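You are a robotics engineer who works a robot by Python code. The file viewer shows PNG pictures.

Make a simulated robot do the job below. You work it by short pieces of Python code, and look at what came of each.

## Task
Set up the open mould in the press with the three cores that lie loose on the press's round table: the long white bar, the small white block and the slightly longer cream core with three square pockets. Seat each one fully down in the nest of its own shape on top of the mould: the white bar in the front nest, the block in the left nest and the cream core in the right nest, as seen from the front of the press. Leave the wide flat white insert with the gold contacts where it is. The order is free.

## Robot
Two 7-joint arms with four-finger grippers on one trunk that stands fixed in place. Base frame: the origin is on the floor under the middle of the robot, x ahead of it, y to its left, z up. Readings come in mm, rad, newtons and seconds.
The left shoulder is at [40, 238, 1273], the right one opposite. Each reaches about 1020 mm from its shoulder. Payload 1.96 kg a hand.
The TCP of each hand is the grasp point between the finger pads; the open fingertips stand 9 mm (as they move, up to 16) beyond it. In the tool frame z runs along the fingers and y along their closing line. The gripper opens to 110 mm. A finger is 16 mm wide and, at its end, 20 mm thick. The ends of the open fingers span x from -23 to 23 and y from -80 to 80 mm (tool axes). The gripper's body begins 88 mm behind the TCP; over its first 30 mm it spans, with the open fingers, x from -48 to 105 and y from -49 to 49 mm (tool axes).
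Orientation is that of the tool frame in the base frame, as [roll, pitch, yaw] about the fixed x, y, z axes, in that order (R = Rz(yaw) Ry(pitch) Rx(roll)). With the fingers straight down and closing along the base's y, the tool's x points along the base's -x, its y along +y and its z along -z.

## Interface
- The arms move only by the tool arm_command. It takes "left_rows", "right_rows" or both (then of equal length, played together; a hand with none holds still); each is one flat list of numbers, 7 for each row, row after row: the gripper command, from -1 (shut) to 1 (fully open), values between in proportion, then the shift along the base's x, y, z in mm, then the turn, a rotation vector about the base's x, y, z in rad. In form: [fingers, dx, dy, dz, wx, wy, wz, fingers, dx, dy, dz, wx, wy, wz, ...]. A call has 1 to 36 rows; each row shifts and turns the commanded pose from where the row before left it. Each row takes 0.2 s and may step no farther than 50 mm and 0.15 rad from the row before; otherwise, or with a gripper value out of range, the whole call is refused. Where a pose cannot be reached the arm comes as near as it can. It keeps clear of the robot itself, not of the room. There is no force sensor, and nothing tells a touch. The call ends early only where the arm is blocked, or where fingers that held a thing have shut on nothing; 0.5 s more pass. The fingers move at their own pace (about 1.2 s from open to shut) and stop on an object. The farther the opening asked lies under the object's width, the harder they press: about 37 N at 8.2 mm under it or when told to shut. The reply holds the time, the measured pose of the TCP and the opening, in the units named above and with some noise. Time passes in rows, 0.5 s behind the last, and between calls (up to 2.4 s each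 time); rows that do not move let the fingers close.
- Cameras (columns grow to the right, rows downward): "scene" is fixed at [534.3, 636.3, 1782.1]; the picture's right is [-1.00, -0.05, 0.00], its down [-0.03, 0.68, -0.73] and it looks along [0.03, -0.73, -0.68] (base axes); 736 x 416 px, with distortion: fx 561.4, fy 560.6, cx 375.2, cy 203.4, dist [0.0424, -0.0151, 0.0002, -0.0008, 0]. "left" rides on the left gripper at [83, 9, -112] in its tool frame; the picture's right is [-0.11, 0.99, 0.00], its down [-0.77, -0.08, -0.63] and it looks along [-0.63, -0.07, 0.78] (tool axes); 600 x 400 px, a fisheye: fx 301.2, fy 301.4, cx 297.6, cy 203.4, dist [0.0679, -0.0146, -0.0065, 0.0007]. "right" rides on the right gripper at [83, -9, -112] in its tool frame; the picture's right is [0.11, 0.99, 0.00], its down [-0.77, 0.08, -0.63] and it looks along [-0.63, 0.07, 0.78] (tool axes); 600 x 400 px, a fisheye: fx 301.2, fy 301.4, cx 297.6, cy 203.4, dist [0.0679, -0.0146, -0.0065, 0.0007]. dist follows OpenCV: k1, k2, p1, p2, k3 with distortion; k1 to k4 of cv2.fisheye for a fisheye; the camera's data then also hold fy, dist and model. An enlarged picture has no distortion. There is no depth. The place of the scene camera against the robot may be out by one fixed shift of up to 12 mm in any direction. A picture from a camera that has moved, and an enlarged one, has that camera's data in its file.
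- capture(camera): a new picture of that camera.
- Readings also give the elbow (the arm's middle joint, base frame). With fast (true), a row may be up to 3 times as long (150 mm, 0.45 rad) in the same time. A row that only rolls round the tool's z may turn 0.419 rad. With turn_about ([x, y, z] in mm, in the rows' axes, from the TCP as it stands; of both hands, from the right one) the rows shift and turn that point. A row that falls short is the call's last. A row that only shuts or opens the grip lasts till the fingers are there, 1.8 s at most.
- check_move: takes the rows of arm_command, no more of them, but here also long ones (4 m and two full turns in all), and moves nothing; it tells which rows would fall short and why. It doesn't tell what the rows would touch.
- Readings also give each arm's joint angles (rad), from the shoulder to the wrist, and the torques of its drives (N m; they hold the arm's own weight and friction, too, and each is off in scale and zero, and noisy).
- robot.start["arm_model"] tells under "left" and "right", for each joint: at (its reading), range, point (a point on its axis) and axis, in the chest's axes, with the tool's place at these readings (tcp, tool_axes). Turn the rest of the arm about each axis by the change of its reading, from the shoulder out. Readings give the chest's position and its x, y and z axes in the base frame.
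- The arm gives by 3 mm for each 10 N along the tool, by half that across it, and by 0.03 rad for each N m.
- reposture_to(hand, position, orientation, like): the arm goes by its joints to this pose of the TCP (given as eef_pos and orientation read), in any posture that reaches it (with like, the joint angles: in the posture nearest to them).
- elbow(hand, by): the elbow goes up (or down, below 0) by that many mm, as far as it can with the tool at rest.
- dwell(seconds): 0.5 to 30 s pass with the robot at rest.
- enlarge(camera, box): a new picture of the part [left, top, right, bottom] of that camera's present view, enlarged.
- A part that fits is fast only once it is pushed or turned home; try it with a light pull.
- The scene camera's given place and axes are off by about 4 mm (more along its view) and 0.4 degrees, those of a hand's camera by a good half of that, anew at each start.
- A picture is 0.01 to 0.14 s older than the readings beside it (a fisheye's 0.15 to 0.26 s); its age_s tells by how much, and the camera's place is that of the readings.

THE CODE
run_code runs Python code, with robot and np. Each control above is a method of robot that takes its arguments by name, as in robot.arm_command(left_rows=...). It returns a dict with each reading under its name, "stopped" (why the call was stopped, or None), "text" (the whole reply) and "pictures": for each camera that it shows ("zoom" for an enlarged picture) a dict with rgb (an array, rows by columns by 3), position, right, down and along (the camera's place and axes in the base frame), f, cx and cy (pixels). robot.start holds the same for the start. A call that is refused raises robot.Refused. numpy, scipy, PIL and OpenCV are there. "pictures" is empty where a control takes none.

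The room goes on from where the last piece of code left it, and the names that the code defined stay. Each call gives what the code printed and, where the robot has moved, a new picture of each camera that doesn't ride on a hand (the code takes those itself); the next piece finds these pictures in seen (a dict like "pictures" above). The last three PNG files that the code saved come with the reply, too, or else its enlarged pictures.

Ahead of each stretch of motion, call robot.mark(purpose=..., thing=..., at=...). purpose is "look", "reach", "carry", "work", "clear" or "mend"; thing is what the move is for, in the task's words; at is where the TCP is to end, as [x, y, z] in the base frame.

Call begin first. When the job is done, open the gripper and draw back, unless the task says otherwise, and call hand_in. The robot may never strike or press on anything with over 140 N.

Request:
begin()

```text
The code runs in /workdir/runs/start0.
time_s: 0.0
left_eef_pos: [340.0, 134.1, 1496.6]
left_orientation: [-3.14, 0.0, -3.14]
left_finger_gap: 110.3
left_joint angles: [2.461, 0.553, -1.435, 1.775, -1.621, 2.485, -2.658]
left_joint torques: [13.69, -2.12, 6.18, -8.16, -0.03, -0.22, -0.12]
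left_elbow: [286.2, 444.6, 1580.0]
right_eef_pos: [428.1, -639.3, 1374.6]
right_orientation: [3.142, 0.0, 3.141]
right_finger_gap: 109.9
right_joint angles: [-0.073, 2.368, -0.103, 1.395, -1.358, 1.887, 2.342]
right_joint torques: [11.75, 24.62, 6.45, -7.87, 0.07, -0.02, -0.03]
right_elbow: [97.3, -552.1, 1583.8]
chest position: [-0.1, -0.2, 1274.0]
chest axes: [[1.0, 0.0, 0.0], [0.0, 1.0, 0.0], [0.0, 0.0, 1.0]]
at 0 s; pictures: scene
```

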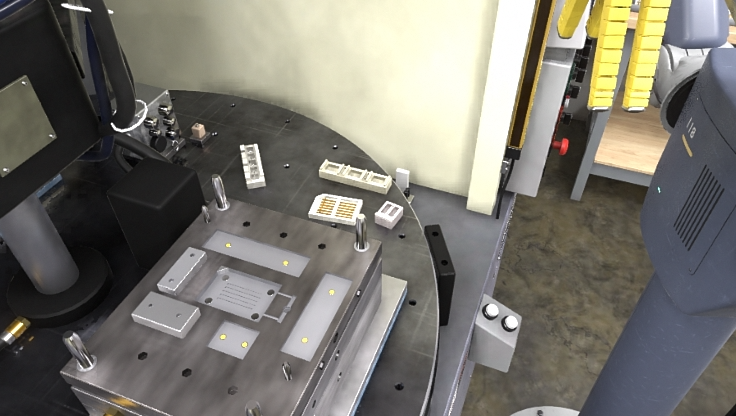

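```python
import numpy as np, cv2, json
from PIL import Image
print(robot.start.keys())
for k,v in robot.start.items():
    if k not in('pictures',): print(k, v)
p=robot.start['pictures']['scene']
print({k:(v if k!='rgb' else v.shape) for k,v in p.items()})
l=robot.capture(camera='left'); r=robot.capture(camera='right')
print(l['text'])
Image.fromarray(l['pictures']['left']['rgb']).save('l.png')
Image.fromarray(r['pictures']['right']['rgb']).save('r.png')
Image.fromarray(p['rgb']).resize((1472,832),Image.LANCZOS).save('s.png')
```

```text
dict_keys(['stopped', 'text', 'time_s', 'left_eef_pos', 'left_orientation', 'left_finger_gap', 'left_joint angles', 'left_joint torques', 'left_elbow', 'right_eef_pos', 'right_orientation', 'right_finger_gap', 'right_joint angles', 'right_joint torques', 'right_elbow', 'chest position', 'chest axes', 'pictures', 'arm_model'])
stopped None
text time_s: 0.0
left_eef_pos: [340.0, 134.1, 1496.6]
left_orientation: [-3.14, 0.0, -3.14]
left_finger_gap: 110.3
left_joint angles: [2.461, 0.553, -1.435, 1.775, -1.621, 2.485, -2.658]
left_joint torques: [13.69, -2.12, 6.18, -8.16, -0.03, -0.22, -0.12]
left_elbow: [286.2, 444.6, 1580.0]
right_eef_pos: [428.1, -639.3, 1374.6]
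right_orientation: [3.142, 0.0, 3.141]
right_finger_gap: 109.9
right_joint angles: [-0.073, 2.368, -0.103, 1.395, -1.358, 1.887, 2.342]
right_joint torques: [11.75, 24.62, 6.45, -7.87, 0.07, -0.02, -0.03]
right_elbow: [97.3, -552.1, 1583.8]
chest position: [-0.1, -0.2, 1274.0]
chest axes: [[1.0, 0.0, 0.0], [0.0, 1.0, 0.0], [0.0, 0.0, 1.0]]
time_s 0.0
left_eef_pos [340.0, 134.1, 1496.6]
left_orientation [-3.14, 0.0, -3.14]
left_finger_gap 110.3
left_joint angles [2.461, 0.553, -1.435, 1.775, -1.621, 2.485, -2.658]
left_joint torques [13.69, -2.12, 6.18, -8.16, -0.03, -0.22, -0.12]
left_elbow [286.2, 444.6, 1580.0]
right_eef_pos [428.1, -639.3, 1374.6]
right_orientation [3.142, 0.0, 3.141]
right_finger_gap 109.9
right_joint angles [-0.073, 2.368, -0.103, 1.395, -1.358, 1.887, 2.342]
right_joint torques [11.75, 24.62, 6.45, -7.87, 0.07, -0.02, -0.03]
right_elbow [97.3, -552.1, 1583.8]
chest position [-0.1, -0.2, 1274.0]
chest axes [[1.0, 0.0, 0.0], [0.0, 1.0, 0.0], [0.0, 0.0, 1.0]]
arm_model {'left': {'at': [2.46144, 0.55327, -1.43431, 1.77483, -1.62193, 2.48552, -2.65796], 'range': [[-1.15192, 2.96706], [-0.40143, 2.56563], [-2.56563, 2.56563], [0.03491, 2.51327], [-2.86234, 2.86234], [-2.86234, 2.86234], [-3.00197, 3.00197]], 'point': [[40.0, 161.1, 0.0], [40.0, 238.3, 0.0], [111.0, 308.1, 87.8], [284.1, 442.9, 308.9], [314.9, 351.9, 371.7], [340.2, 134.2, 452.5], [340.2, 134.1, 397.5]], 'axis': [[0.0, -1.0, 0.0], [-0.7775, 0.0, 0.6289], [-0.5351, -0.5254, -0.6615], [0.8152, -0.1157, -0.5675], [-0.1086, 0.9319, -0.3461], [0.4016, 0.7685, 0.4981], [0.0006, 0.0023, 1.0]], 'slides': [False, False, False, False, False, False, False], 'tcp': [340.1, 133.7, 224.7], 'tool_axes': [[-1.0, -0.0019, 0.0006], [-0.0019, 1.0, -0.0023], [-0.0006, -0.0023, -1.0]]}, 'right': {'at': [-0.07348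, 2.36859, -0.10228, 1.39452, -1.35874, 1.88635, 2.34293], 'range': [[-1.15192, 2.96706], [-0.40143, 2.56563], [-2.56563, 2.56563], [0.03491, 2.51327], [-2.86234, 2.86234], [-2.86234, 2.86234], [-3.00197, 3.00197]], 'point': [[40.0, -161.1, 0.0], [40.0, -238.3, 0.0], [47.0, -331.0, 94.8], [95.9, -549.7, 311.1], [199.7, -593.4, 333.4], [428.8, -638.8, 329.4], [428.8, -638.8, 274.4]], 'axis': [[0.0, -1.0, 0.0], [-0.9973, 0.0, 0.0735], [0.0526, -0.6983, 0.7139], [0.1529, 0.7121, 0.6853], [0.9808, -0.1944, -0.0168], [0.6211, 0.6037, -0.4999], [0.0007, -0.0002, -1.0]], 'slides': [False, False, False, False, False, False, False], 'tcp': [428.9, -638.9, 101.6], 'tool_axes': [[-1.0, 0.0006, -0.0006], [0.0006, 1.0, -0.0002], [0.0007, -0.0002, -1.0]]}}
{'position': array([ 534.3,  636.3, 1782.1]), 'right': array([-0.9989, -0.0465,  0.    ]), 'down': array([-0.0317,  0.6823, -0.7303]), 'along': array([ 0.0339, -0.7296, -0.6831]), 'f': 561.4, 'cx': 375.2, 'cy': 203.4, 'fy': 560.6, 'dist': array([ 0.0424, -0.0151,  0.0002, -0.0008,  0.    ]), 'model': 'radial', 'age_s': 0.067, 'rgb': (416, 736, 3)}
taken
at 0 s; pictures: l.png, r.png, s.png
```

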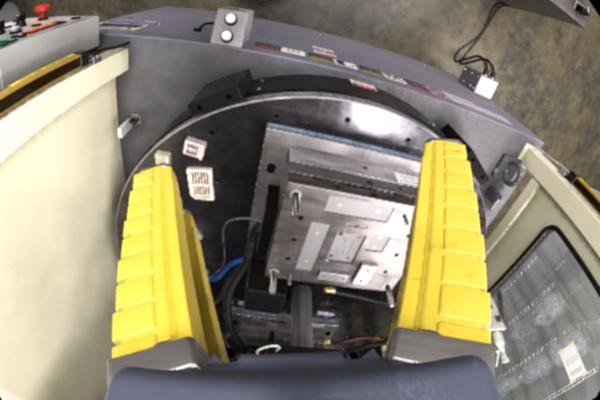

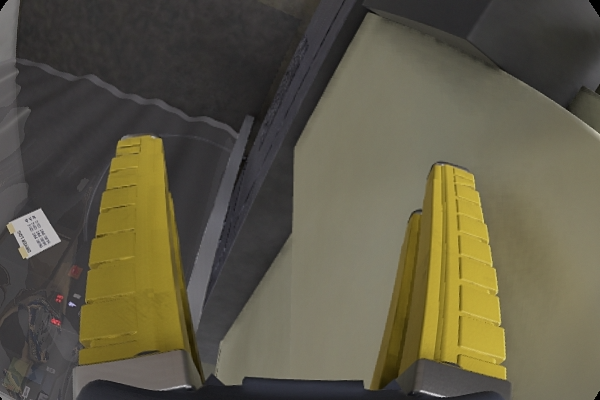

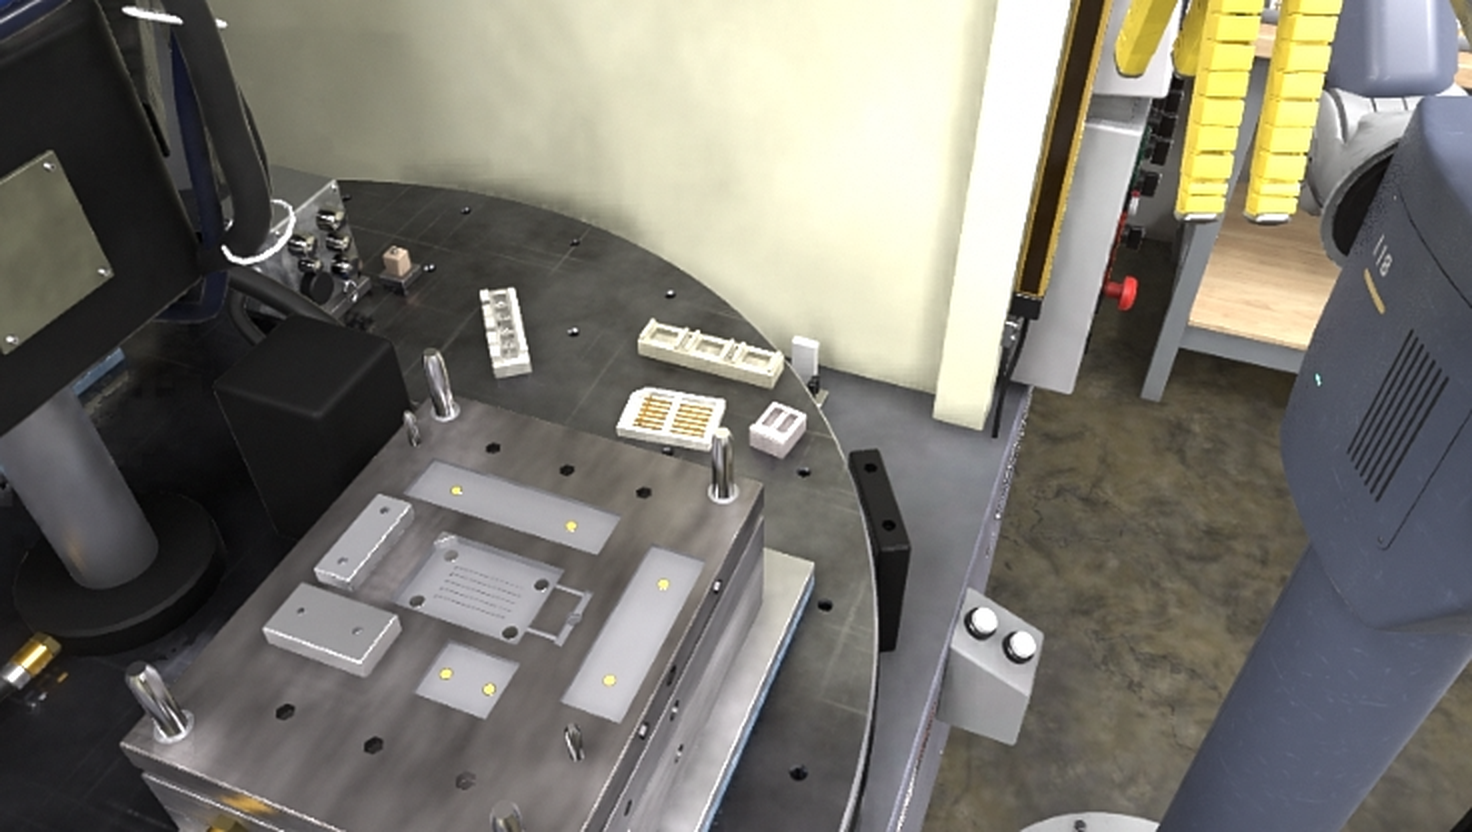

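```python
Z={}
def enl(cam,box,name):
    r=robot.enlarge(camera=cam,box=box)
    p=r['pictures']['zoom']; Z[name]=p
    Image.fromarray(p['rgb']).save(name+'.png')
    return p
p=enl('scene',[300,140,420,240],'z1')
print({k:(v if k!='rgb' else v.shape) for k,v in p.items()})
enl('scene',[215,130,295,200],'z2')
enl('scene',[190,215,370,375],'z3')
```

```text
{'position': array([ 534.3,  636.3, 1782.1]), 'right': array([-0.9989, -0.0465,  0.    ]), 'down': array([-0.0317,  0.6823, -0.7303]), 'along': array([ 0.0339, -0.7296, -0.6831]), 'f': 2334.5, 'cx': 430.9, 'cy': 263.7, 'age_s': 0.067, 'rgb': (416, 736, 3)}
at 0 s; pictures: z1.png, z2.png, z3.png
```

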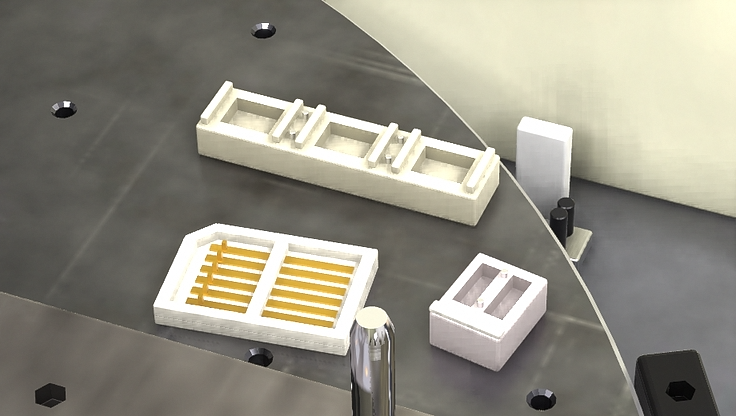

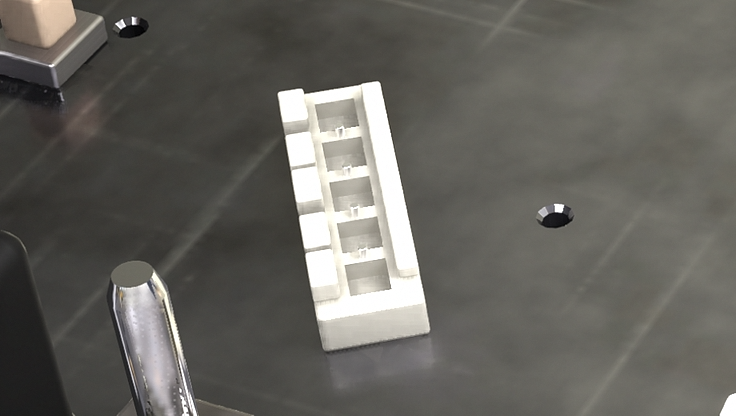

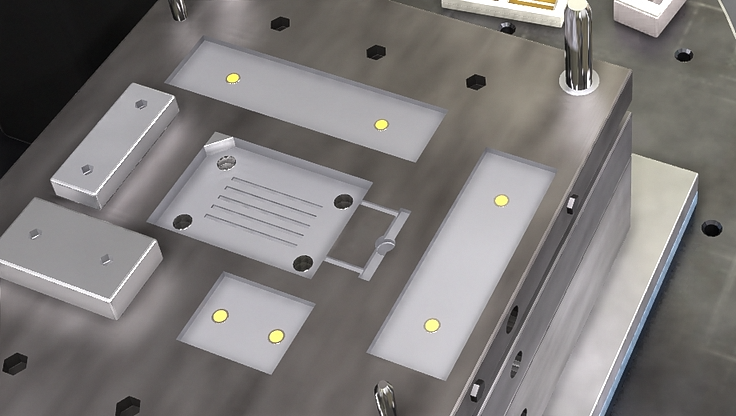

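```python
enl('scene',[195,220,320,285],'nR')
enl('scene',[270,265,370,365],'nF')
enl('scene',[195,315,275,365],'nL')
```

```text
at 0 s; pictures: nR.png, nF.png, nL.png
```

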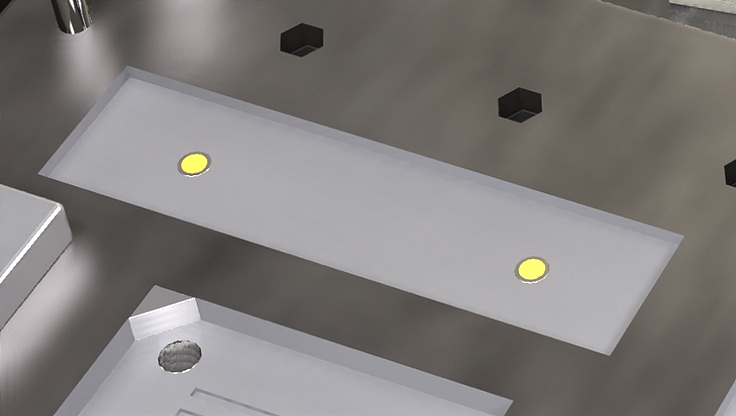

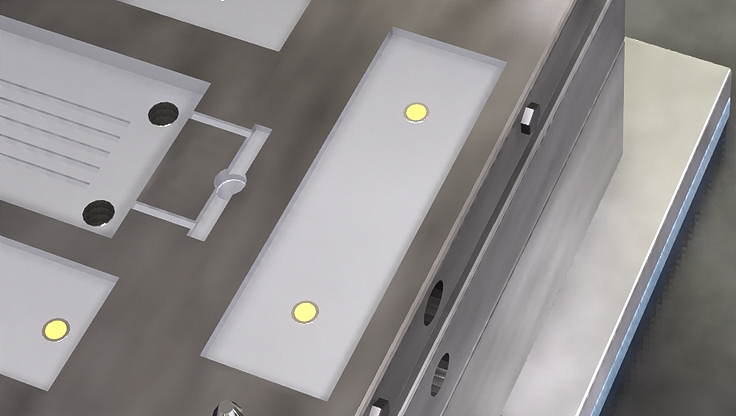

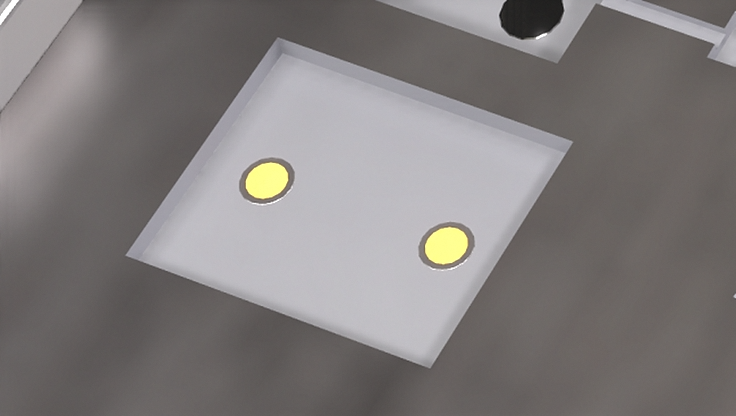

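```python
p=enl('left',[280,170,420,300],'l_m')
print({k:(v if k!='rgb' else v.shape) for k,v in p.items()})
p=enl('left',[140,120,250,220],'l_c')
print({k:(v if k!='rgb' else v.shape) for k,v in p.items()})
p=enl('left',[80,20,520,380],'l_all')
print({k:(v if k!='rgb' else v.shape) for k,v in l['pictures']['left'].items()})
```

```text
{'position': array([ 256.7,  142. , 1608.9]), 'right': array([ 0.1049,  0.9945, -0.0035]), 'down': array([ 0.7722, -0.0792,  0.6305]), 'along': array([ 0.6268, -0.0688, -0.7762]), 'f': 1203.4, 'cx': 72.4, 'cy': 161.6, 'age_s': 0.258, 'rgb': (600, 600, 3)}
{'position': array([ 256.7,  142. , 1608.9]), 'right': array([ 0.1049,  0.9945, -0.0035]), 'down': array([ 0.7722, -0.0792,  0.6305]), 'along': array([ 0.6268, -0.0688, -0.7762]), 'f': 1428.7, 'cx': 827.1, 'cy': 476.0, 'age_s': 0.258, 'rgb': (600, 600, 3)}
{'position': array([ 256.7,  142. , 1608.9]), 'right': array([ 0.1049,  0.9945, -0.0035]), 'down': array([ 0.7722, -0.0792,  0.6305]), 'along': array([ 0.6268, -0.0688, -0.7762]), 'f': 301.2, 'cx': 297.6, 'cy': 203.4, 'fy': 301.4, 'dist': array([ 0.0679, -0.0146, -0.0065,  0.0007]), 'model': 'fisheye', 'age_s': 0.258, 'rgb': (400, 600, 3)}
at 0 s; pictures: l_m.png, l_c.png, l_all.png
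```

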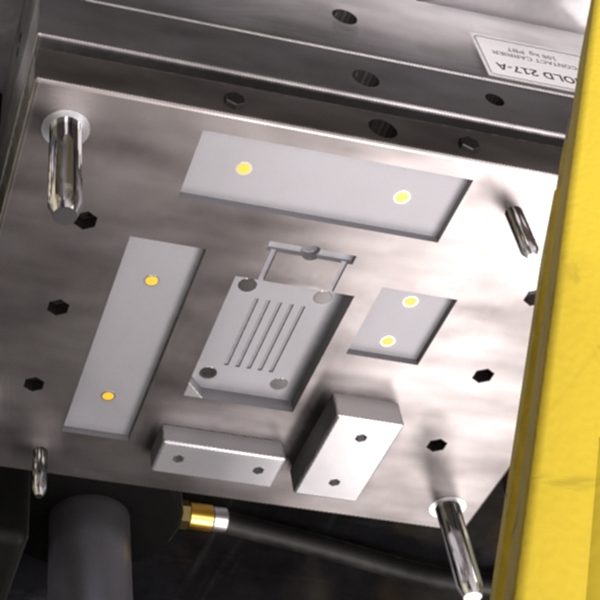

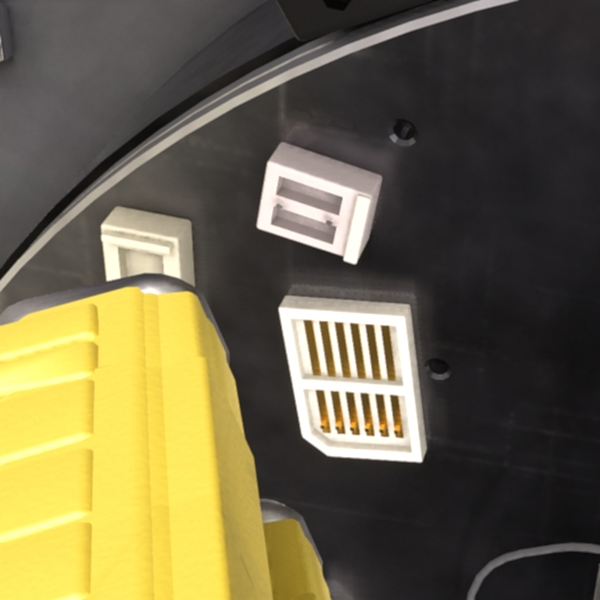

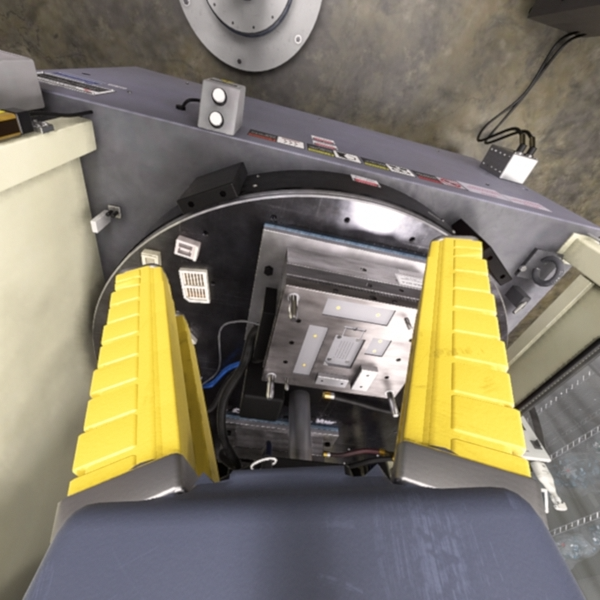

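```python
def ray(p,uv):
    uv=np.asarray(uv,float)
    if 'dist' in p:
        K=np.array([[p['f'],0,p['cx']],[0,p['fy'],p['cy']],[0,0,1.]])
        if p['model']=='fisheye':
            n=cv2.fisheye.undistortPoints(uv.reshape(1,1,2),K,np.array(p['dist']).reshape(4,1)).ravel()
        else:
            n=cv2.undistortPoints(uv.reshape(1,1,2),K,np.array(p['dist'])).ravel()
    else:
        n=np.array([(uv[0]-p['cx'])/p['f'],(uv[1]-p['cy'])/p['f']])
    d=n[0]*np.array(p['right'])+n[1]*np.array(p['down'])+np.array(p['along'])
    return np.array(p['position'],float), d/np.linalg.norm(d)
def proj(p,X):
    X=np.atleast_2d(np.asarray(X,float))-p['position']
    c=np.stack([X@p['right'],X@p['down'],X@p['along']],1)
    if 'dist' in p:
        K=np.array([[p['f'],0,p['cx']],[0,p['fy'],p['cy']],[0,0,1.]])
        if p['model']=='fisheye':
            return cv2.fisheye.projectPoints(c.reshape(-1,1,3),np.zeros(3),np.zeros(3),K,np.array(p['dist']))[0].reshape(-1,2)
        return cv2.projectPoints(c.reshape(-1,1,3),np.zeros(3),np.zeros(3),K,np.array(p['dist']))[0].reshape(-1,2)
    return np.stack([p['cx']+p['f']*c[:,0]/c[:,2],p['cy']+p['f']*c[:,1]/c[:,2]],1)
def tri(*obs):
    A=np.zeros((3,3));b=np.zeros(3);rs=[]
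    for p,uv in obs:
        o,d=ray(p,uv);M=np.eye(3)-np.outer(d,d);A+=M;b+=M@o;rs.append((o,d,M))
    X=np.linalg.solve(A,b)
    return X,[np.round(M@(X-o),1) for o,d,M in rs]
def onz(p,uv,z):
    o,d=ray(p,uv);return o+d*(z-o[2])/d[2]
np.set_printoptions(precision=2,suppress=True,linewidth=150)
pairs={
'Rdisc_far':(('nR',(194,163.5)),('l_m',(108,396))),
'Rdisc_near':(('nR',(532,269.5)),('l_m',(151.5,281))),
'Fdisc_r':(('nF',(415.5,112)),('l_m',(244,169))),
'Fdisc_l':(('nF',(305,312.5)),('l_m',(402,198))),
'Ldisc_far':(('nL',(267,180.5)),('l_m',(388,341.5))),
'Ldisc_near':(('nL',(446.5,246)),('l_m',(410,301.5))),
'hole_t1':(('z1',(541,399)),('l_c',(403,132))),
'hole_t2':(('z1',(260,357)),('l_c',(439,369))),
'blk_c1':(('z1',(547,280)),('l_c',(268,162))),
'blk_c2':(('z1',(480,253)),('l_c',(257,228))),
'pin':(('z1',(372,317)),('l_m',(65,214))),
}
for k,(a,b) in pairs.items():
    print(k,*tri((Z[a[0]],a[1]),(Z[b[0]],b[1])))
```

```text
Rdisc_far [ 766.16  103.91 1187.65] [array([-2.6,  2.5, -3.3]), array([ 2.6, -2.5,  3.3])]
Rdisc_near [ 679.46  133.24 1188.72] [array([-2.3,  2.1, -2.4]), array([ 2.3, -2.1,  2.4])]
Fdisc_r [ 611.15  179.83 1189.3 ] [array([-2.1,  1.7, -1.6]), array([ 2.1, -1.7,  1.6])]
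Fdisc_l [ 636.78  252.85 1187.45] [array([-1.6,  1.3, -1.1]), array([ 1.6, -1.3,  1.1])]
Ldisc_far [ 737.59  252.28 1186.04] [array([-2.1,  1.8, -1.9]), array([ 2.1, -1.8,  1.9])]
Ldisc_near [ 708.85  261.65 1185.75] [array([-2. ,  1.6, -1.6]), array([ 2. , -1.6,  1.6])]
hole_t1 [ 515.9   -76.08 1031.08] [array([-2.9,  2.3, -2.1]), array([ 2.9, -2.3,  2.1])]
hole_t2 [ 642.56  -96.56 1029.41] [array([-3. ,  2.7, -3.1]), array([ 3. , -2.7,  3.1])]
blk_c1 [ 514.49 -130.34 1051.76] [array([-2.9,  2.4, -2.5]), array([ 2.9, -2.4,  2.5])]
blk_c2 [ 545.33 -146.86 1051.4 ] [array([-2.9,  2.5, -2.8]), array([ 2.9, -2.5,  2.8])]
pin [ 575.54  102.1  1252.76] [array([-2.7,  2.4, -2.6]), array([ 2.7, -2.4,  2.6])]
at 0 s; pictures: none, as the robot has not moved
```

```python
S=robot.start['pictures']['scene']; L0=l['pictures']['left']; R0=r['pictures']['right']
zt=1033
for n,uv in dict(bar_b1=(323,351),bar_b2=(430,333)).items(): print(n,onz(Z['z2'],uv,zt))
for n,uv in dict(bar_t1=(317,321),bar_t2=(425,302),bar_t3=(380,91),bar_t4=(279,100)).items(): print(n,onz(Z['z2'],uv,zt+20))
for n,uv in dict(c_b1=(198,153),c_b2=(476,226),c_b3=(499,186),blk1=(430,345),blk2=(499,371),blk3=(546,311),ins1=(155,323),ins2=(347,354)).items(): print(n,onz(Z['z1'],uv,zt))
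for n,uv in dict(c_t1=(196,124),c_t2=(477,198),c_t3=(500,157),blk1=(429,314),blk2=(499,340),blk3=(547,280),blk4=(480,253)).items(): print(n,onz(Z['z1'],uv,zt+21))
zm=1193
for n,(im,uvs) in dict(R=('nR',[(127,66),(684,237),(610,355),(38,173)]),F=('nF',[(392,27),(507,63),(327,400),(200,355)]),L=('nL',[(278,37),(573,142),(430,368),(126,255)])).items():
    P=np.array([onz(Z[im],uv,zm) for uv in uvs]);print(n,P,np.linalg.norm(P-np.roll(P,1,0),axis=1),P.mean(0))
for n,uv,z in [('col',(60,290),1050),('wall_foot_front',(468,208),1010),('wall_foot_front2',(492,214),1010),('wall_foot',(412,184),1010),('table_edge',(170,90),zt),('te2',(300,112),zt),('te3',(400,180),zt),('te4',(438,310),zt),('te5',(420,410),zt)]:
    print(n,onz(S,uv,z))
enl('scene',[0,0,240,200],'s_tl')
enl('scene',[440,0,736,230],'s_tr')
enl('right',[20,10,580,390],'r_all')
```

```text
bar_b1 [ 828.86 -194.03 1033.  ]
bar_b2 [ 794.49 -204.84 1033.  ]
bar_t1 [ 826.16 -186.63 1053.  ]
bar_t2 [ 792.17 -197.87 1053.  ]
bar_t3 [ 830.33 -312.25 1053.  ]
bar_t4 [ 865.42 -305.31 1053.  ]
c_b1 [ 690.32 -238.54 1033.  ]
c_b2 [ 551.17 -191.15 1033.  ]
c_b3 [ 540.91 -220.68 1033.  ]
blk1 [ 569.38 -109.93 1033.  ]
blk2 [ 537.75  -94.96 1033.  ]
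blk3 [ 517.13 -134.45 1033.  ]
ins1 [ 695.67 -118.27 1033.  ]
ins2 [ 606.51 -102.47 1033.  ]
c_t1 [ 689.52 -235.68 1054.  ]
c_t2 [ 550.86 -187.6  1054.  ]
c_t3 [ 540.78 -217.8  1054.  ]
blk1 [ 569.76 -108.5  1054.  ]
blk2 [ 538.14  -93.54 1054.  ]
blk3 [ 517.37 -133.01 1054.  ]
blk4 [ 548.26 -149.59 1054.  ]
R [[ 792.21   71.67 1193.  ]
 [ 647.26  121.16 1193.  ]
 [ 659.45  157.37 1193.  ]
 [ 804.5   108.1  1193.  ]] [ 38.45 153.17  38.21 153.19] [ 725.86  114.58 1193.  ]
F [[ 624.19  145.54 1193.  ]
 [ 585.63  158.75 1193.  ]
 [ 627.46  282.77 1193.  ]
 [ 665.88  269.96 1193.  ]] [131.22  40.76 130.89  40.5 ] [ 625.79  214.26 1193.  ]
L [[ 742.44  228.61 1193.  ]
 [ 694.25  245.06 1193.  ]
 [ 707.18  283.55 1193.  ]
 [ 755.32  267.23 1193.  ]] [40.72 50.92 40.61 50.83] [ 724.8   256.11 1193.  ]
col [1070.93   83.46 1050.  ]
wall_foot_front [ 387.12 -183.54 1010.  ]
wall_foot_front2 [ 341.25 -168.49 1010.  ]
wall_foot [ 498.53 -251.33 1010.  ]
table_edge [1096.49 -550.38 1033.  ]
te2 [ 763.39 -471.44 1033.  ]
te3 [ 524.08 -236.21 1033.  ]
te4 [ 458.01   84.47 1033.  ]
te5 [ 489.32  255.5  1033.  ]
at 0 s; pictures: s_tl.png, s_tr.png, r_all.png
```

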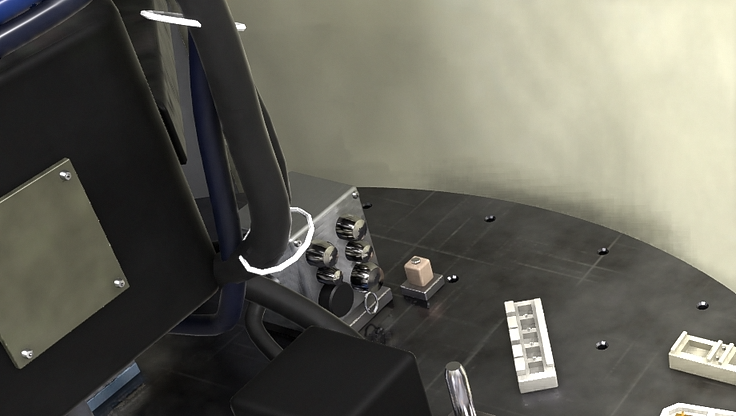

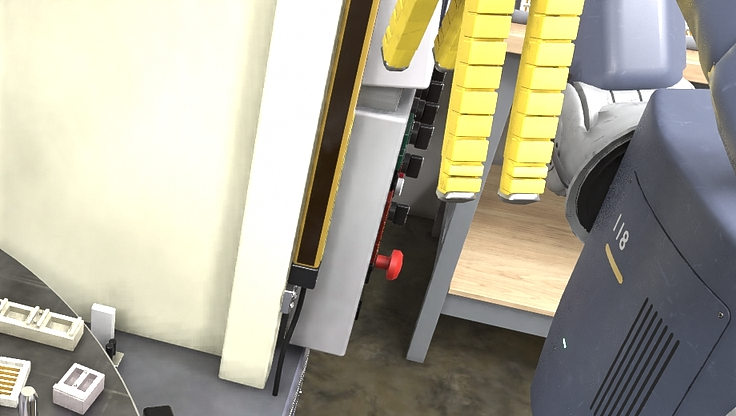

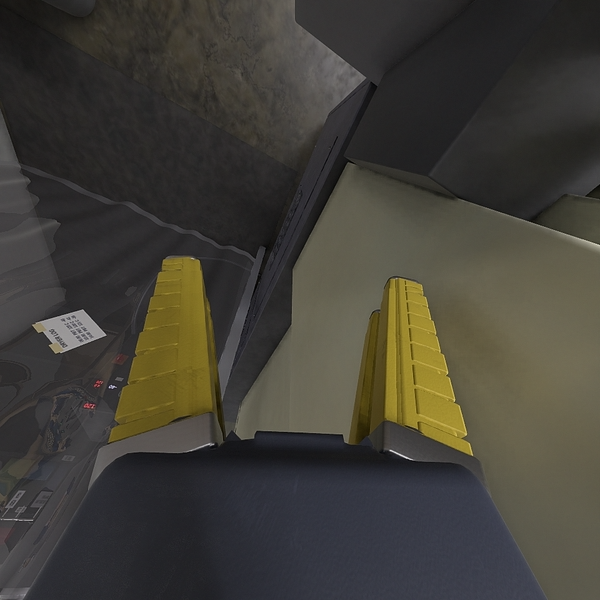

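```python
from scipy.spatial.transform import Rotation as Rot
from scipy.optimize import least_squares, minimize
AM=robot.start['arm_model']['left']
q0=np.array(AM['at']);PT=np.array(AM['point']);AX=np.array(AM['axis']);AX/=np.linalg.norm(AX,axis=1)[:,None]
RNG=np.array(AM['range']);CH=np.array([0,0,1273.])
TCP0=np.array(AM['tcp']);RT0=Rot.from_matrix(np.array(AM['tool_axes']).T).as_matrix()
def rodr(a,t):
    K=np.array([[0,-a[2],a[1]],[a[2],0,-a[0]],[-a[1],a[0],0]]);return np.eye(3)+np.sin(t)*K+(1-np.cos(t))*K@K
def fk(q):
    R=np.eye(3);t=np.zeros(3);pts=[]
    for i in range(7):
        pts.append(R@PT[i]+t+CH)
        Ri=rodr(AX[i],q[i]-q0[i]);ti=PT[i]-Ri@PT[i]
        t=R@ti+t;R=R@Ri
    return R@TCP0+t+CH,R@RT0,np.array(pts)
for q4 in [0.035,0.1,0.2,0.3,0.4,0.5,0.6,0.8,1.0,1.3,1.775]:
    q=q0.copy();q[3]=q4;p_,R_,pts=fk(q);print(q4,np.linalg.norm(pts[5]-pts[1]))
print(fk(q0)[0])
enl('left',[190,200,330,360],'l_b')
enl('scene',[90,80,250,270],'s_b')
enl('left',[10,10,200,300],'l_w')
```

```text
0.035 786.9657367581447
0.1 788.2666652680674
0.2 788.6677067454898
0.3 787.128350611251
0.4 783.6526261660728
0.5 778.2496364811507
0.6 770.9335470786259
0.8 750.6439379031691
1.0 722.997633941571
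1.3 668.397967259058
1.775 552.8662362802547
[ 340.1  133.7 1497.7]
at 0 s; pictures: l_b.png, s_b.png, l_w.png
```

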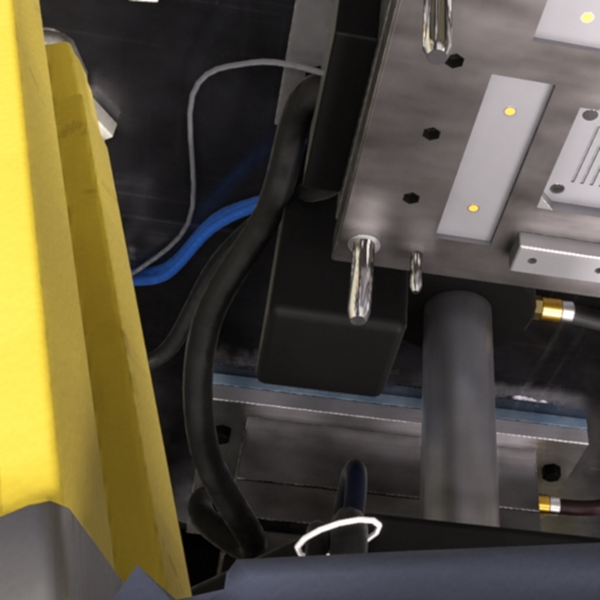

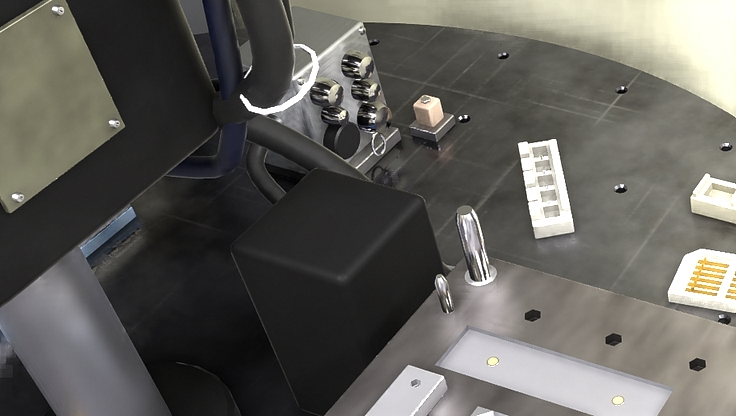

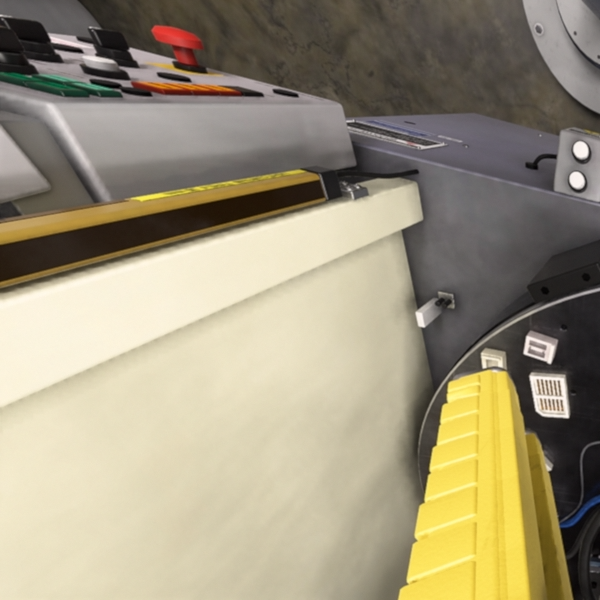

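```python
pairs2={
'pin_back':(('s_b',(464,209)),('l_b',(358,320))),
'pin_back_foot':(('s_b',(481,276)),('l_b',(364,243))),
'smallpin':(('s_b',(440,277)),('l_b',(415,291))),
'box_fr':(('s_b',(424,197)),('l_b',(268,310))),
'box_fl':(('s_b',(343,280)),('l_b',(402,322))),
'box_bl':(('s_b',(232,247)),('l_b',(382,395))),
'box_br':(('s_b',(318,168)),('l_b',(258,381))),
'ring':(('s_b',(280,78)),('l_b',(340,537))),
'post_in':(('s_tr',(220,378)),('l_w',(423,219))),
'post_out':(('s_tr',(265,389)),('l_w',(417,181))),
'sensor_top':(('s_tr',(103,307)),('l_w',(420,318))),
'estop':(('s_tr',(395,265)),('l_w',(177,35))),
'cream_c':(('z1',(477,198)),('l_c',(182,238))),
'cream_b':(('z1',(476,226)),('l_c',(191,220))),
'bar_c':(('z2',(430,333)),('l_b',(117,123))),
'bar_t':(('z2',(425,302)),('l_b',(107,139))),
'mould_fr':(('z3',(632,70)),('l_m',(38,78))),
}
for k,(a,b) in pairs2.items():
    print(k,*tri((Z[a[0]],a[1]),(Z[b[0]],b[1])))
for uv in [(402,232),(418,310),(434,385)]: print(onz(Z['l_w'],uv,990))
for uv in [(575,180),(735,217)]: print(onz(Z['z1'],uv,990))
for uv in [(300,65),(215,72),(192,110),(190,220),(140,270),(200,235)]: print('cable',onz(Z['l_b'],uv,1036))
```

```text
pin_back [ 791.67   28.59 1250.55] [array([-2.7,  3.1, -4.9]), array([ 2.7, -3.1,  4.9])]
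pin_back_foot [ 791.53   28.8  1190.95] [array([-2.7,  2.8, -4.1]), array([ 2.7, -2.8,  4.1])]
smallpin [ 805.13   62.08 1221.08] [array([-2.5,  2.7, -4. ]), array([ 2.5, -2.7,  4. ])]
box_fr [ 852.67  -48.61 1195.49] [array([-2.2,  2.6, -4.3]), array([ 2.2, -2.6,  4.3])]
box_fl [ 883.24   41.5  1192.89] [array([-3.2,  3.5, -5.6]), array([ 3.2, -3.5,  5.6])]
box_bl [ 970.83   14.95 1196.72] [array([-2.5,  3.1, -5.2]), array([ 2.5, -3.1,  5.2])]
box_br [ 940.9   -75.69 1197.04] [array([-2.2,  2.9, -5.1]), array([ 2.2, -2.9,  5.1])]
ring [ 898.82    5.78 1333.93] [array([-2. ,  3.1, -6.1]), array([ 2. , -3.1,  6.1])]
post_in [ 363.09 -310.13  883.18] [array([-3. ,  2.2, -1.8]), array([ 3. , -2.2,  1.8])]
post_out [ 309.11 -287.68  888.4 ] [array([-2.9,  2.1, -1.4]), array([ 2.9, -2.1,  1.4])]
sensor_top [ 513.03 -368.74  941.36] [array([-4.9,  4.2, -5. ]), array([ 4.9, -4.2,  5. ])]
estop [ 134.63 -443.96  969.56] [array([-3.7,  2.6, -1.6]), array([ 3.7, -2.6,  1.6])]
cream_c [ 547.31 -182.48 1052.24] [array([-3.5,  3.1, -3.6]), array([ 3.5, -3.1,  3.6])]
cream_b [ 548.   -185.22 1032.85] [array([-3.1,  2.7, -3.1]), array([ 3.1, -2.7,  3.1])]
bar_c [ 782.62 -168.01 1063.92] [array([-0.7,  0.8, -1.2]), array([ 0.7, -0.8,  1.2])]
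bar_t [ 784.3  -171.96 1076.24] [array([ 0.2, -0.3,  0.4]), array([-0.2,  0.3, -0.4])]
mould_fr [ 547.71   93.57 1195.9 ] [array([-2.5,  2. , -1.9]), array([ 2.5, -2. ,  1.9])]
[ 357.94 -280.47  990.  ]
[ 474.35 -320.08  990.  ]
[ 619.62 -368.3   990.  ]
[ 502.2 -276.4  990. ]
[ 421.04 -251.56  990.  ]
cable [ 760.62  -23.37 1036.  ]
cable [ 761.11  -89.97 1036.  ]
cable [ 799.4  -118.33 1036.  ]
cable [ 931.95 -155.53 1036.  ]
cable [ 997.46 -220.5  1036.  ]
cable [ 953.17 -152.08 1036.  ]
at 0 s; pictures: none, as the robot has not moved
```

```python
from scipy.ndimage import map_coordinates, gaussian_filter
def box_for(pfull,P,margin=6,minsz=None):
    uv=proj(pfull,P);a=uv.min(0)-margin;b=uv.max(0)+margin
    H,W=pfull['rgb'].shape[:2]
    if minsz is not None:
        c=(a+b)/2;h=np.maximum((b-a)/2,np.array(minsz)/2);a=c-h;b=c+h
    return [int(max(0,a[0])),int(max(0,a[1])),int(min(W,b[0]+1)),int(min(H,b[1]+1))]
def edge_pts(img,a,b,w=6,n=30,t0=.12,t1=.88,sig=1.0,sign=0):
    g=gaussian_filter(img.astype(float),(sig,sig,0))
    a=np.array(a,float);b=np.array(b,float);d=(b-a)/np.linalg.norm(b-a);nr=np.array([-d[1],d[0]])
    s=np.arange(-w,w+.01,.25);out=[];st=[]
    for t in np.linspace(t0,t1,n):
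        c=a+t*(b-a);pr=0
        for k in (-1.5,0,1.5):
            P=c+k*d+s[:,None]*nr
            pr=pr+np.stack([map_coordinates(g[...,ch],[P[:,1],P[:,0]],order=1,mode='nearest') for ch in range(3)],1)/3
        gr=gaussian_filter(np.gradient(pr,axis=0),(2,0))
        m=np.linalg.norm(gr,axis=1) if sign==0 else sign*gr.sum(1)
        i=np.argmax(m[1:-1])+1
        den=m[i-1]-2*m[i]+m[i+1];o=0.5*(m[i-1]-m[i+1])/den if den<0 else 0
        out.append(c+(s[i]+np.clip(o,-1,1)*.25)*nr);st.append(m[i])
    return np.array(out),np.array(st)
def fitline(P,thr=0.7):
    best=None
    for i in range(len(P)):
        for j in range(i+3,len(P)):
            d=P[j]-P[i];d/=np.linalg.norm(d);n=np.array([-d[1],d[0]]);e=np.abs((P-P[i])@n);sc=np.minimum(e,thr).sum()
            if best is None or sc<best[0]:best=(sc,e<thr)
    Q=P[best[1]];c=Q.mean(0);n=np.linalg.svd(Q-c)[2][1]
    return np.array([n[0],n[1],-n@c]),Q
def quad(p,uv,w=6):
    uv=np.array(uv,float)
    for it in range(2):
        Ls=[];cnt=[]
        for i in range(4):
            P,_=edge_pts(p['rgb'],uv[i],uv[(i+1)%4],w=w if it==0 else 2.5);L_,Q=fitline(P);Ls.append(L_);cnt.append(len(Q))
        new=[]
        for i in range(4):
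            x=np.cross(Ls[i-1],Ls[i]);new.append(x[:2]/x[2])
        uv=np.array(new)
    return uv,cnt
def draw(p,polys=(),pts=(),name='d.png',sc=1,crop=None):
    im=cv2.resize(p['rgb'],None,fx=sc,fy=sc,interpolation=cv2.INTER_CUBIC).copy()
    cols=[(255,0,0),(0,200,0),(0,80,255),(255,0,255),(0,200,200)]
    for i,P in enumerate(polys): cv2.polylines(im,[np.int32(((np.array(P)+.5)*sc-.5)*16)],len(P)>2,cols[i%5],1,cv2.LINE_AA,4)
    for q in pts: cv2.circle(im,tuple(int(v) for v in ((np.array(q)+.5)*sc-.5)*16),24,(255,0,0),-1,cv2.LINE_AA,4)
    if crop is not None: im=im[crop[1]*sc:crop[3]*sc,crop[0]*sc:crop[2]*sc]
    if name: Image.fromarray(im).save(name)
    return im
def disc(p,uv,r=25):
    im=p['rgb'].astype(float);u,v=int(uv[0]),int(uv[1])
    y0,x0=max(0,v-r),max(0,u-r);c=im[y0:v+r+1,x0:u+r+1]
    m=(c[...,0]+c[...,1])/2-c[...,2];m=np.clip((m-0.3*m.max())/(0.4*m.max()),0,1)
    yy,xx=np.mgrid[:c.shape[0],:c.shape[1]]
    return np.array([x0+(m*xx).sum()/m.sum(),y0+(m*yy).sum()/m.sum()])
OBS=[]  # (point name, view id, picture name, uv, sigma px)
def addq(n,view,im,uvs,w=4):
    q,c=quad(Z[im],uvs,w);print(n,im,c,q.round(1).tolist())
    for i in range(4):OBS.append((f'{n}{i}',view,im,q[i],0.6))
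    return q
qs=[addq('R','S','nR',[(127,66),(684,237),(610,355),(38,173)],3),addq('F','S','nF',[(392,27),(507,63),(327,400),(200,355)],3),addq('L','S','nL',[(278,37),(573,142),(430,368),(126,255)],3)]
ql=[addq('R','V0','l_m',[(63,431),(130,237),(206,249),(129,439)],3),addq('F','V0','l_m',[(179,196),(203,130),(473,180),(438,242)],3),addq('L','V0','l_m',[(347,353),(383,287),(458,299),(418,364)],3)]
for k in ['Rdisc_far','Rdisc_near','Fdisc_r','Fdisc_l','Ldisc_far','Ldisc_near']:
    a,b=pairs[k]
    OBS.append((k,'S',a[0],disc(Z[a[0]],a[1],30),0.4));OBS.append((k,'V0',b[0],disc(Z[b[0]],b[1],14),0.3))
draw(Z['l_m'],ql,[o[3] for o in OBS if o[2]=='l_m' and 'disc' in o[0]],sc=2)
enl('scene',[315,150,395,198],'s_cream');enl('scene',[360,192,420,234],'s_blk')
Image.open('d.png').save('d2.png')
```

```text
R nR [30, 30, 30, 30] [[126.5, 65.1], [684.3, 235.4], [609.3, 355.5], [36.8, 173.4]]
F nF [30, 30, 30, 30] [[391.7, 25.8], [506.9, 61.6], [326.7, 401.0], [199.1, 355.1]]
L nL [30, 30, 30, 30] [[277.1, 36.6], [573.0, 141.1], [429.7, 368.1], [124.8, 255.0]]
R l_m [30, 30, 30, 30] [[61.3, 430.8], [129.6, 235.7], [202.1, 248.1], [124.9, 440.0]]
F l_m [30, 29, 30, 28] [[177.9, 195.7], [202.7, 129.7], [472.8, 179.7], [437.1, 242.1]]
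L l_m [30, 30, 30, 30] [[345.5, 353.1], [381.8, 286.5], [456.7, 299.5], [417.1, 364.5]]
at 0 s; pictures: s_cream.png, s_blk.png, d2.png
```

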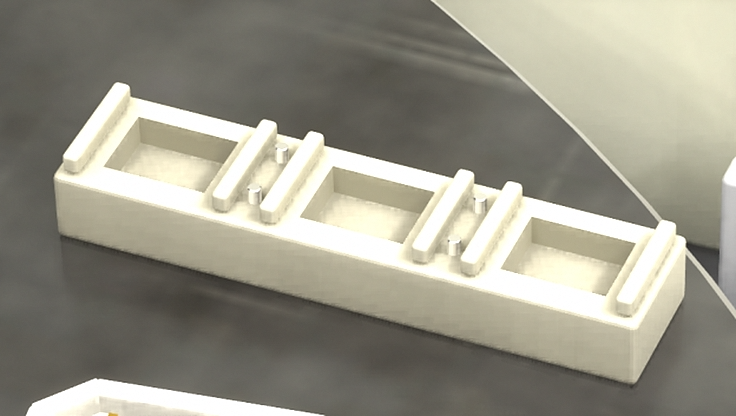

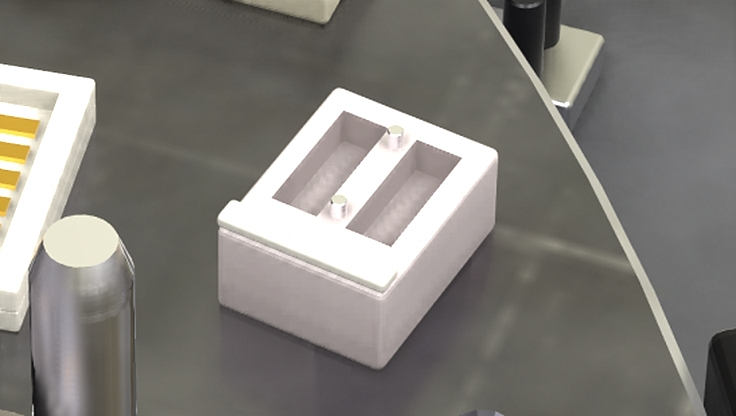

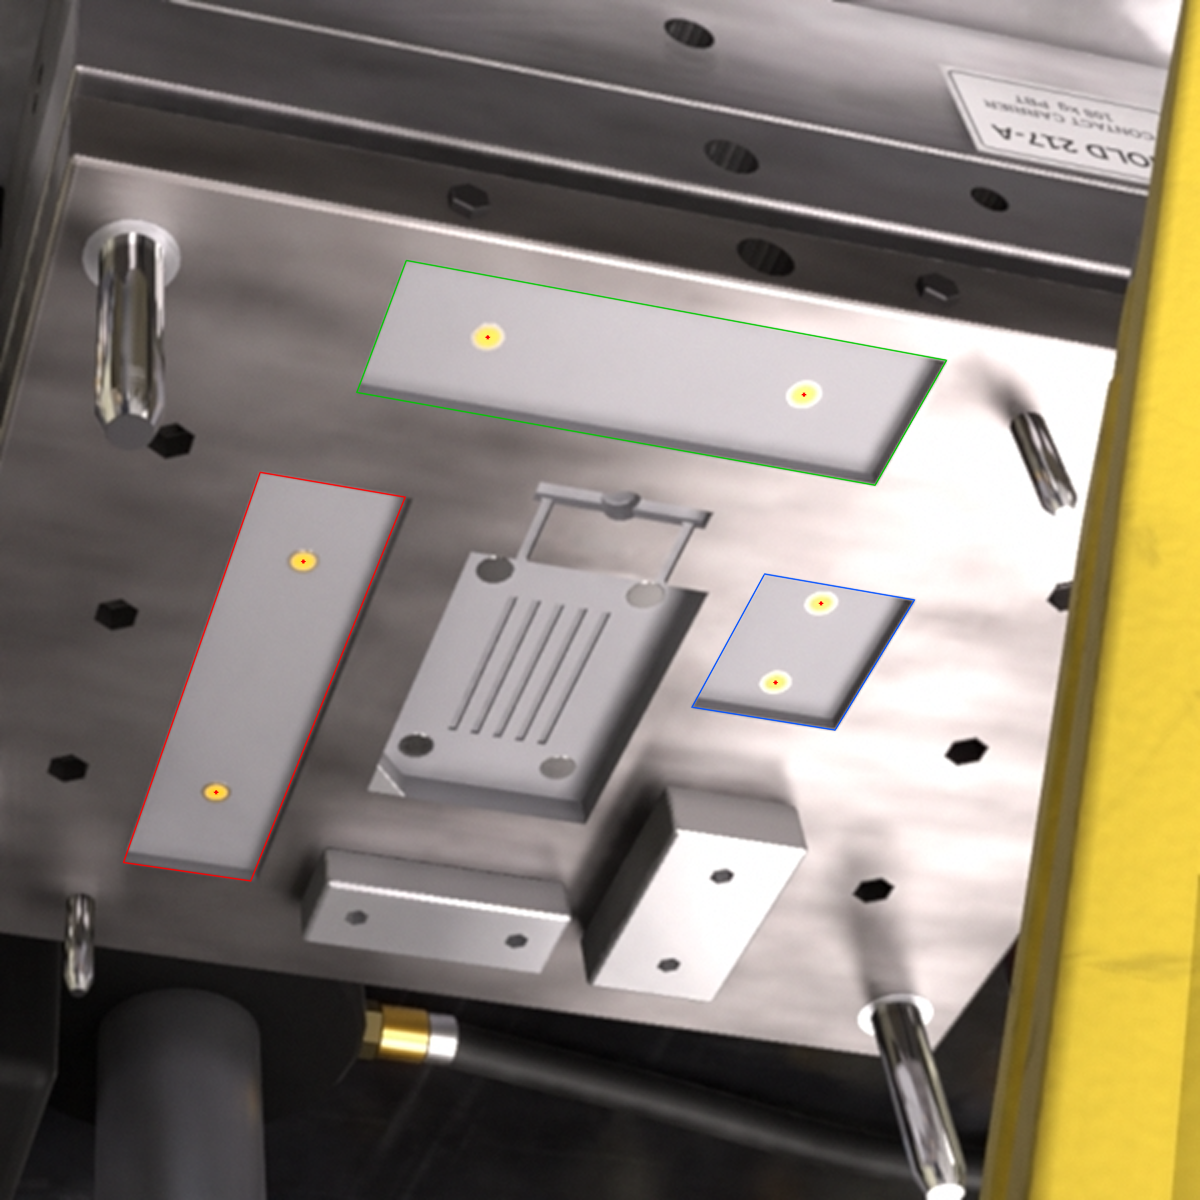

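```python
OBS=[o for o in OBS if not(o[1]=='V0' and o[0] in('R2','R3'))]
for k in ['hole_t1','hole_t2','pin']:
    a,b=pairs[k];OBS.append((k,'S',a[0],np.array(a[1],float),1.2));OBS.append((k,'V0',b[0],np.array(b[1],float),1.2))
CAL=dict(S=np.zeros(6),H=np.zeros(6),V={})
def orth(p):
    R=np.stack([p['right'],p['down'],p['along']],1);U,_,Vt=np.linalg.svd(R);return U@Vt
def corr(p,view=None,cal=None):
    cal=cal or CAL
    isS=abs(p['position'][2]-1782.1)<.2
    e=cal['S'] if isS else cal['H']+cal['V'].get(view,0)
    R=orth(p);q=dict(p);q['position']=np.array(p['position'])+R@e[:3];R=R@Rot.from_rotvec(e[3:]).as_matrix()
    q['right'],q['down'],q['along']=R.T
    return q
def BA(verbose=True):
    global PTS
    cnt={}
    for o in OBS:cnt.setdefault(o[0],set()).add(o[1])
    names=[n for n in cnt if len(cnt[n])>1];ob=[o for o in OBS if o[0] in names]
    views=sorted({o[1] for o in ob}-{'S'})
    X0=np.array([tri(*[(corr(Z[o[2]],o[1]),o[3]) for o in ob if o[0]==n])[0] for n in names])
    sS=np.array([7,7,8,.005,.005,.005]);sH=np.array([1.5,1.5,2,.003,.003,.003]);sV=np.array([.2,.2,.2,.0008,.0008,.0008])
    nv=len(views)
    groups=[[i for i,n in enumerate(names) if f(n)] for f in (lambda n:len(n)==2 and n[0] in 'RFL',lambda n:'disc' in n,lambda n:n.startswith('hole_t'))]
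    def unpack(x):return dict(S=x[:6]*sS,H=x[6:12]*sH,V={v:x[12+6*i:18+6*i]*sV for i,v in enumerate(views)}),x[12+6*nv:].reshape(-1,3)
    def res(x):
        cal,X=unpack(x);cams={};r=[]
        for o in ob:
            if o[2] not in cams:cams[o[2]]=corr(Z[o[2]],o[1],cal)
            r.append((proj(cams[o[2]],X[names.index(o[0])])[0]-o[3])/o[4])
        r.append(x[:12+6*nv])
        for g in groups:
            if len(g)>1:r.append((X[g,2]-X[g,2].mean())/0.1)
        return np.concatenate(r)
    s=least_squares(res,np.r_[np.zeros(12+6*nv),X0.ravel()],loss='soft_l1',f_scale=2.5)
    cal,X=unpack(s.x);CAL.update(cal);PTS=dict(zip(names,X))
    C=np.linalg.inv(s.jac.T@s.jac);sd=np.sqrt(np.diag(C))
    print('S',cal['S'][:3],np.degrees(cal['S'][3:]),'H',cal['H'][:3],np.degrees(cal['H'][3:]),'sdH',sd[6:9]*sH[:3],np.degrees(sd[9:12]*sH[3:]))
    r=res(s.x)[:2*len(ob)].reshape(-1,2);print('rms',np.sqrt((r**2).mean()),[(o[0],o[2],e.round(1)) for o,e in zip(ob,r) if np.abs(e).max()>2.5])
    if verbose:
        for v in views:print(v,cal['V'][v][:3],np.degrees(cal['V'][v][3:]))
        for i,n in enumerate(names):print(n,X[i],sd[12+6*nv+3*i:15+6*nv+3*i])
BA()
```

```text
S [-4.66  8.95  9.68] [-0.31  0.08  0.1 ] H [-0.06  0.14 -0.9 ] [-0.    0.06 -0.04] sdH [1.49 1.48 1.99] [0.11 0.15 0.13]
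rms 0.26040779537172404 []
V0 [-0.    0.   -0.01] [-0.  0. -0.]
R0 [ 793.55   78.41 1182.31] [8.47 2.81 6.92]
R1 [ 649.89  127.36 1182.31] [6.25 2.23 6.92]
F0 [ 627.16  151.6  1182.31] [5.9  2.11 6.92]
F1 [ 588.99  164.59 1182.32] [5.33 2.04 6.92]
F2 [ 630.82  287.9  1182.31] [5.89 2.75 6.92]
F3 [ 669.12  274.87 1182.31] [6.47 2.67 6.92]
L0 [ 744.82  233.73 1182.32] [7.63 2.46 6.92]
L1 [ 696.95  249.99 1182.31] [6.89 2.5  6.92]
L2 [ 709.95  288.19 1182.3 ] [7.08 2.84 6.92]
L3 [ 757.78  271.94 1182.3 ] [7.82 2.75 6.92]
Rdisc_far [ 770.99  106.42 1178.46] [8.1  2.55 6.98]
Rdisc_near [ 684.8   135.77 1178.46] [6.77 2.25 6.98]
Fdisc_r [ 616.47  182.78 1178.47] [5.72 2.08 6.97]
Fdisc_l [ 641.58  256.79 1178.47] [6.06 2.48 6.97]
Ldisc_far [ 741.73  256.13 1178.47] [7.58 2.6  6.98]
Ldisc_near [ 713.01  265.88 1178.47] [7.13 2.64 6.98]
hole_t1 [ 521.48  -80.11 1011.1 ] [ 4.8   5.   10.02]
hole_t2 [ 649.57  -99.9  1011.12] [ 6.76  5.41 10.02]
pin [ 581.52  103.74 1241.09] [5.22 2.25 6.07]
at 0 s; pictures: none, as the robot has not moved
```

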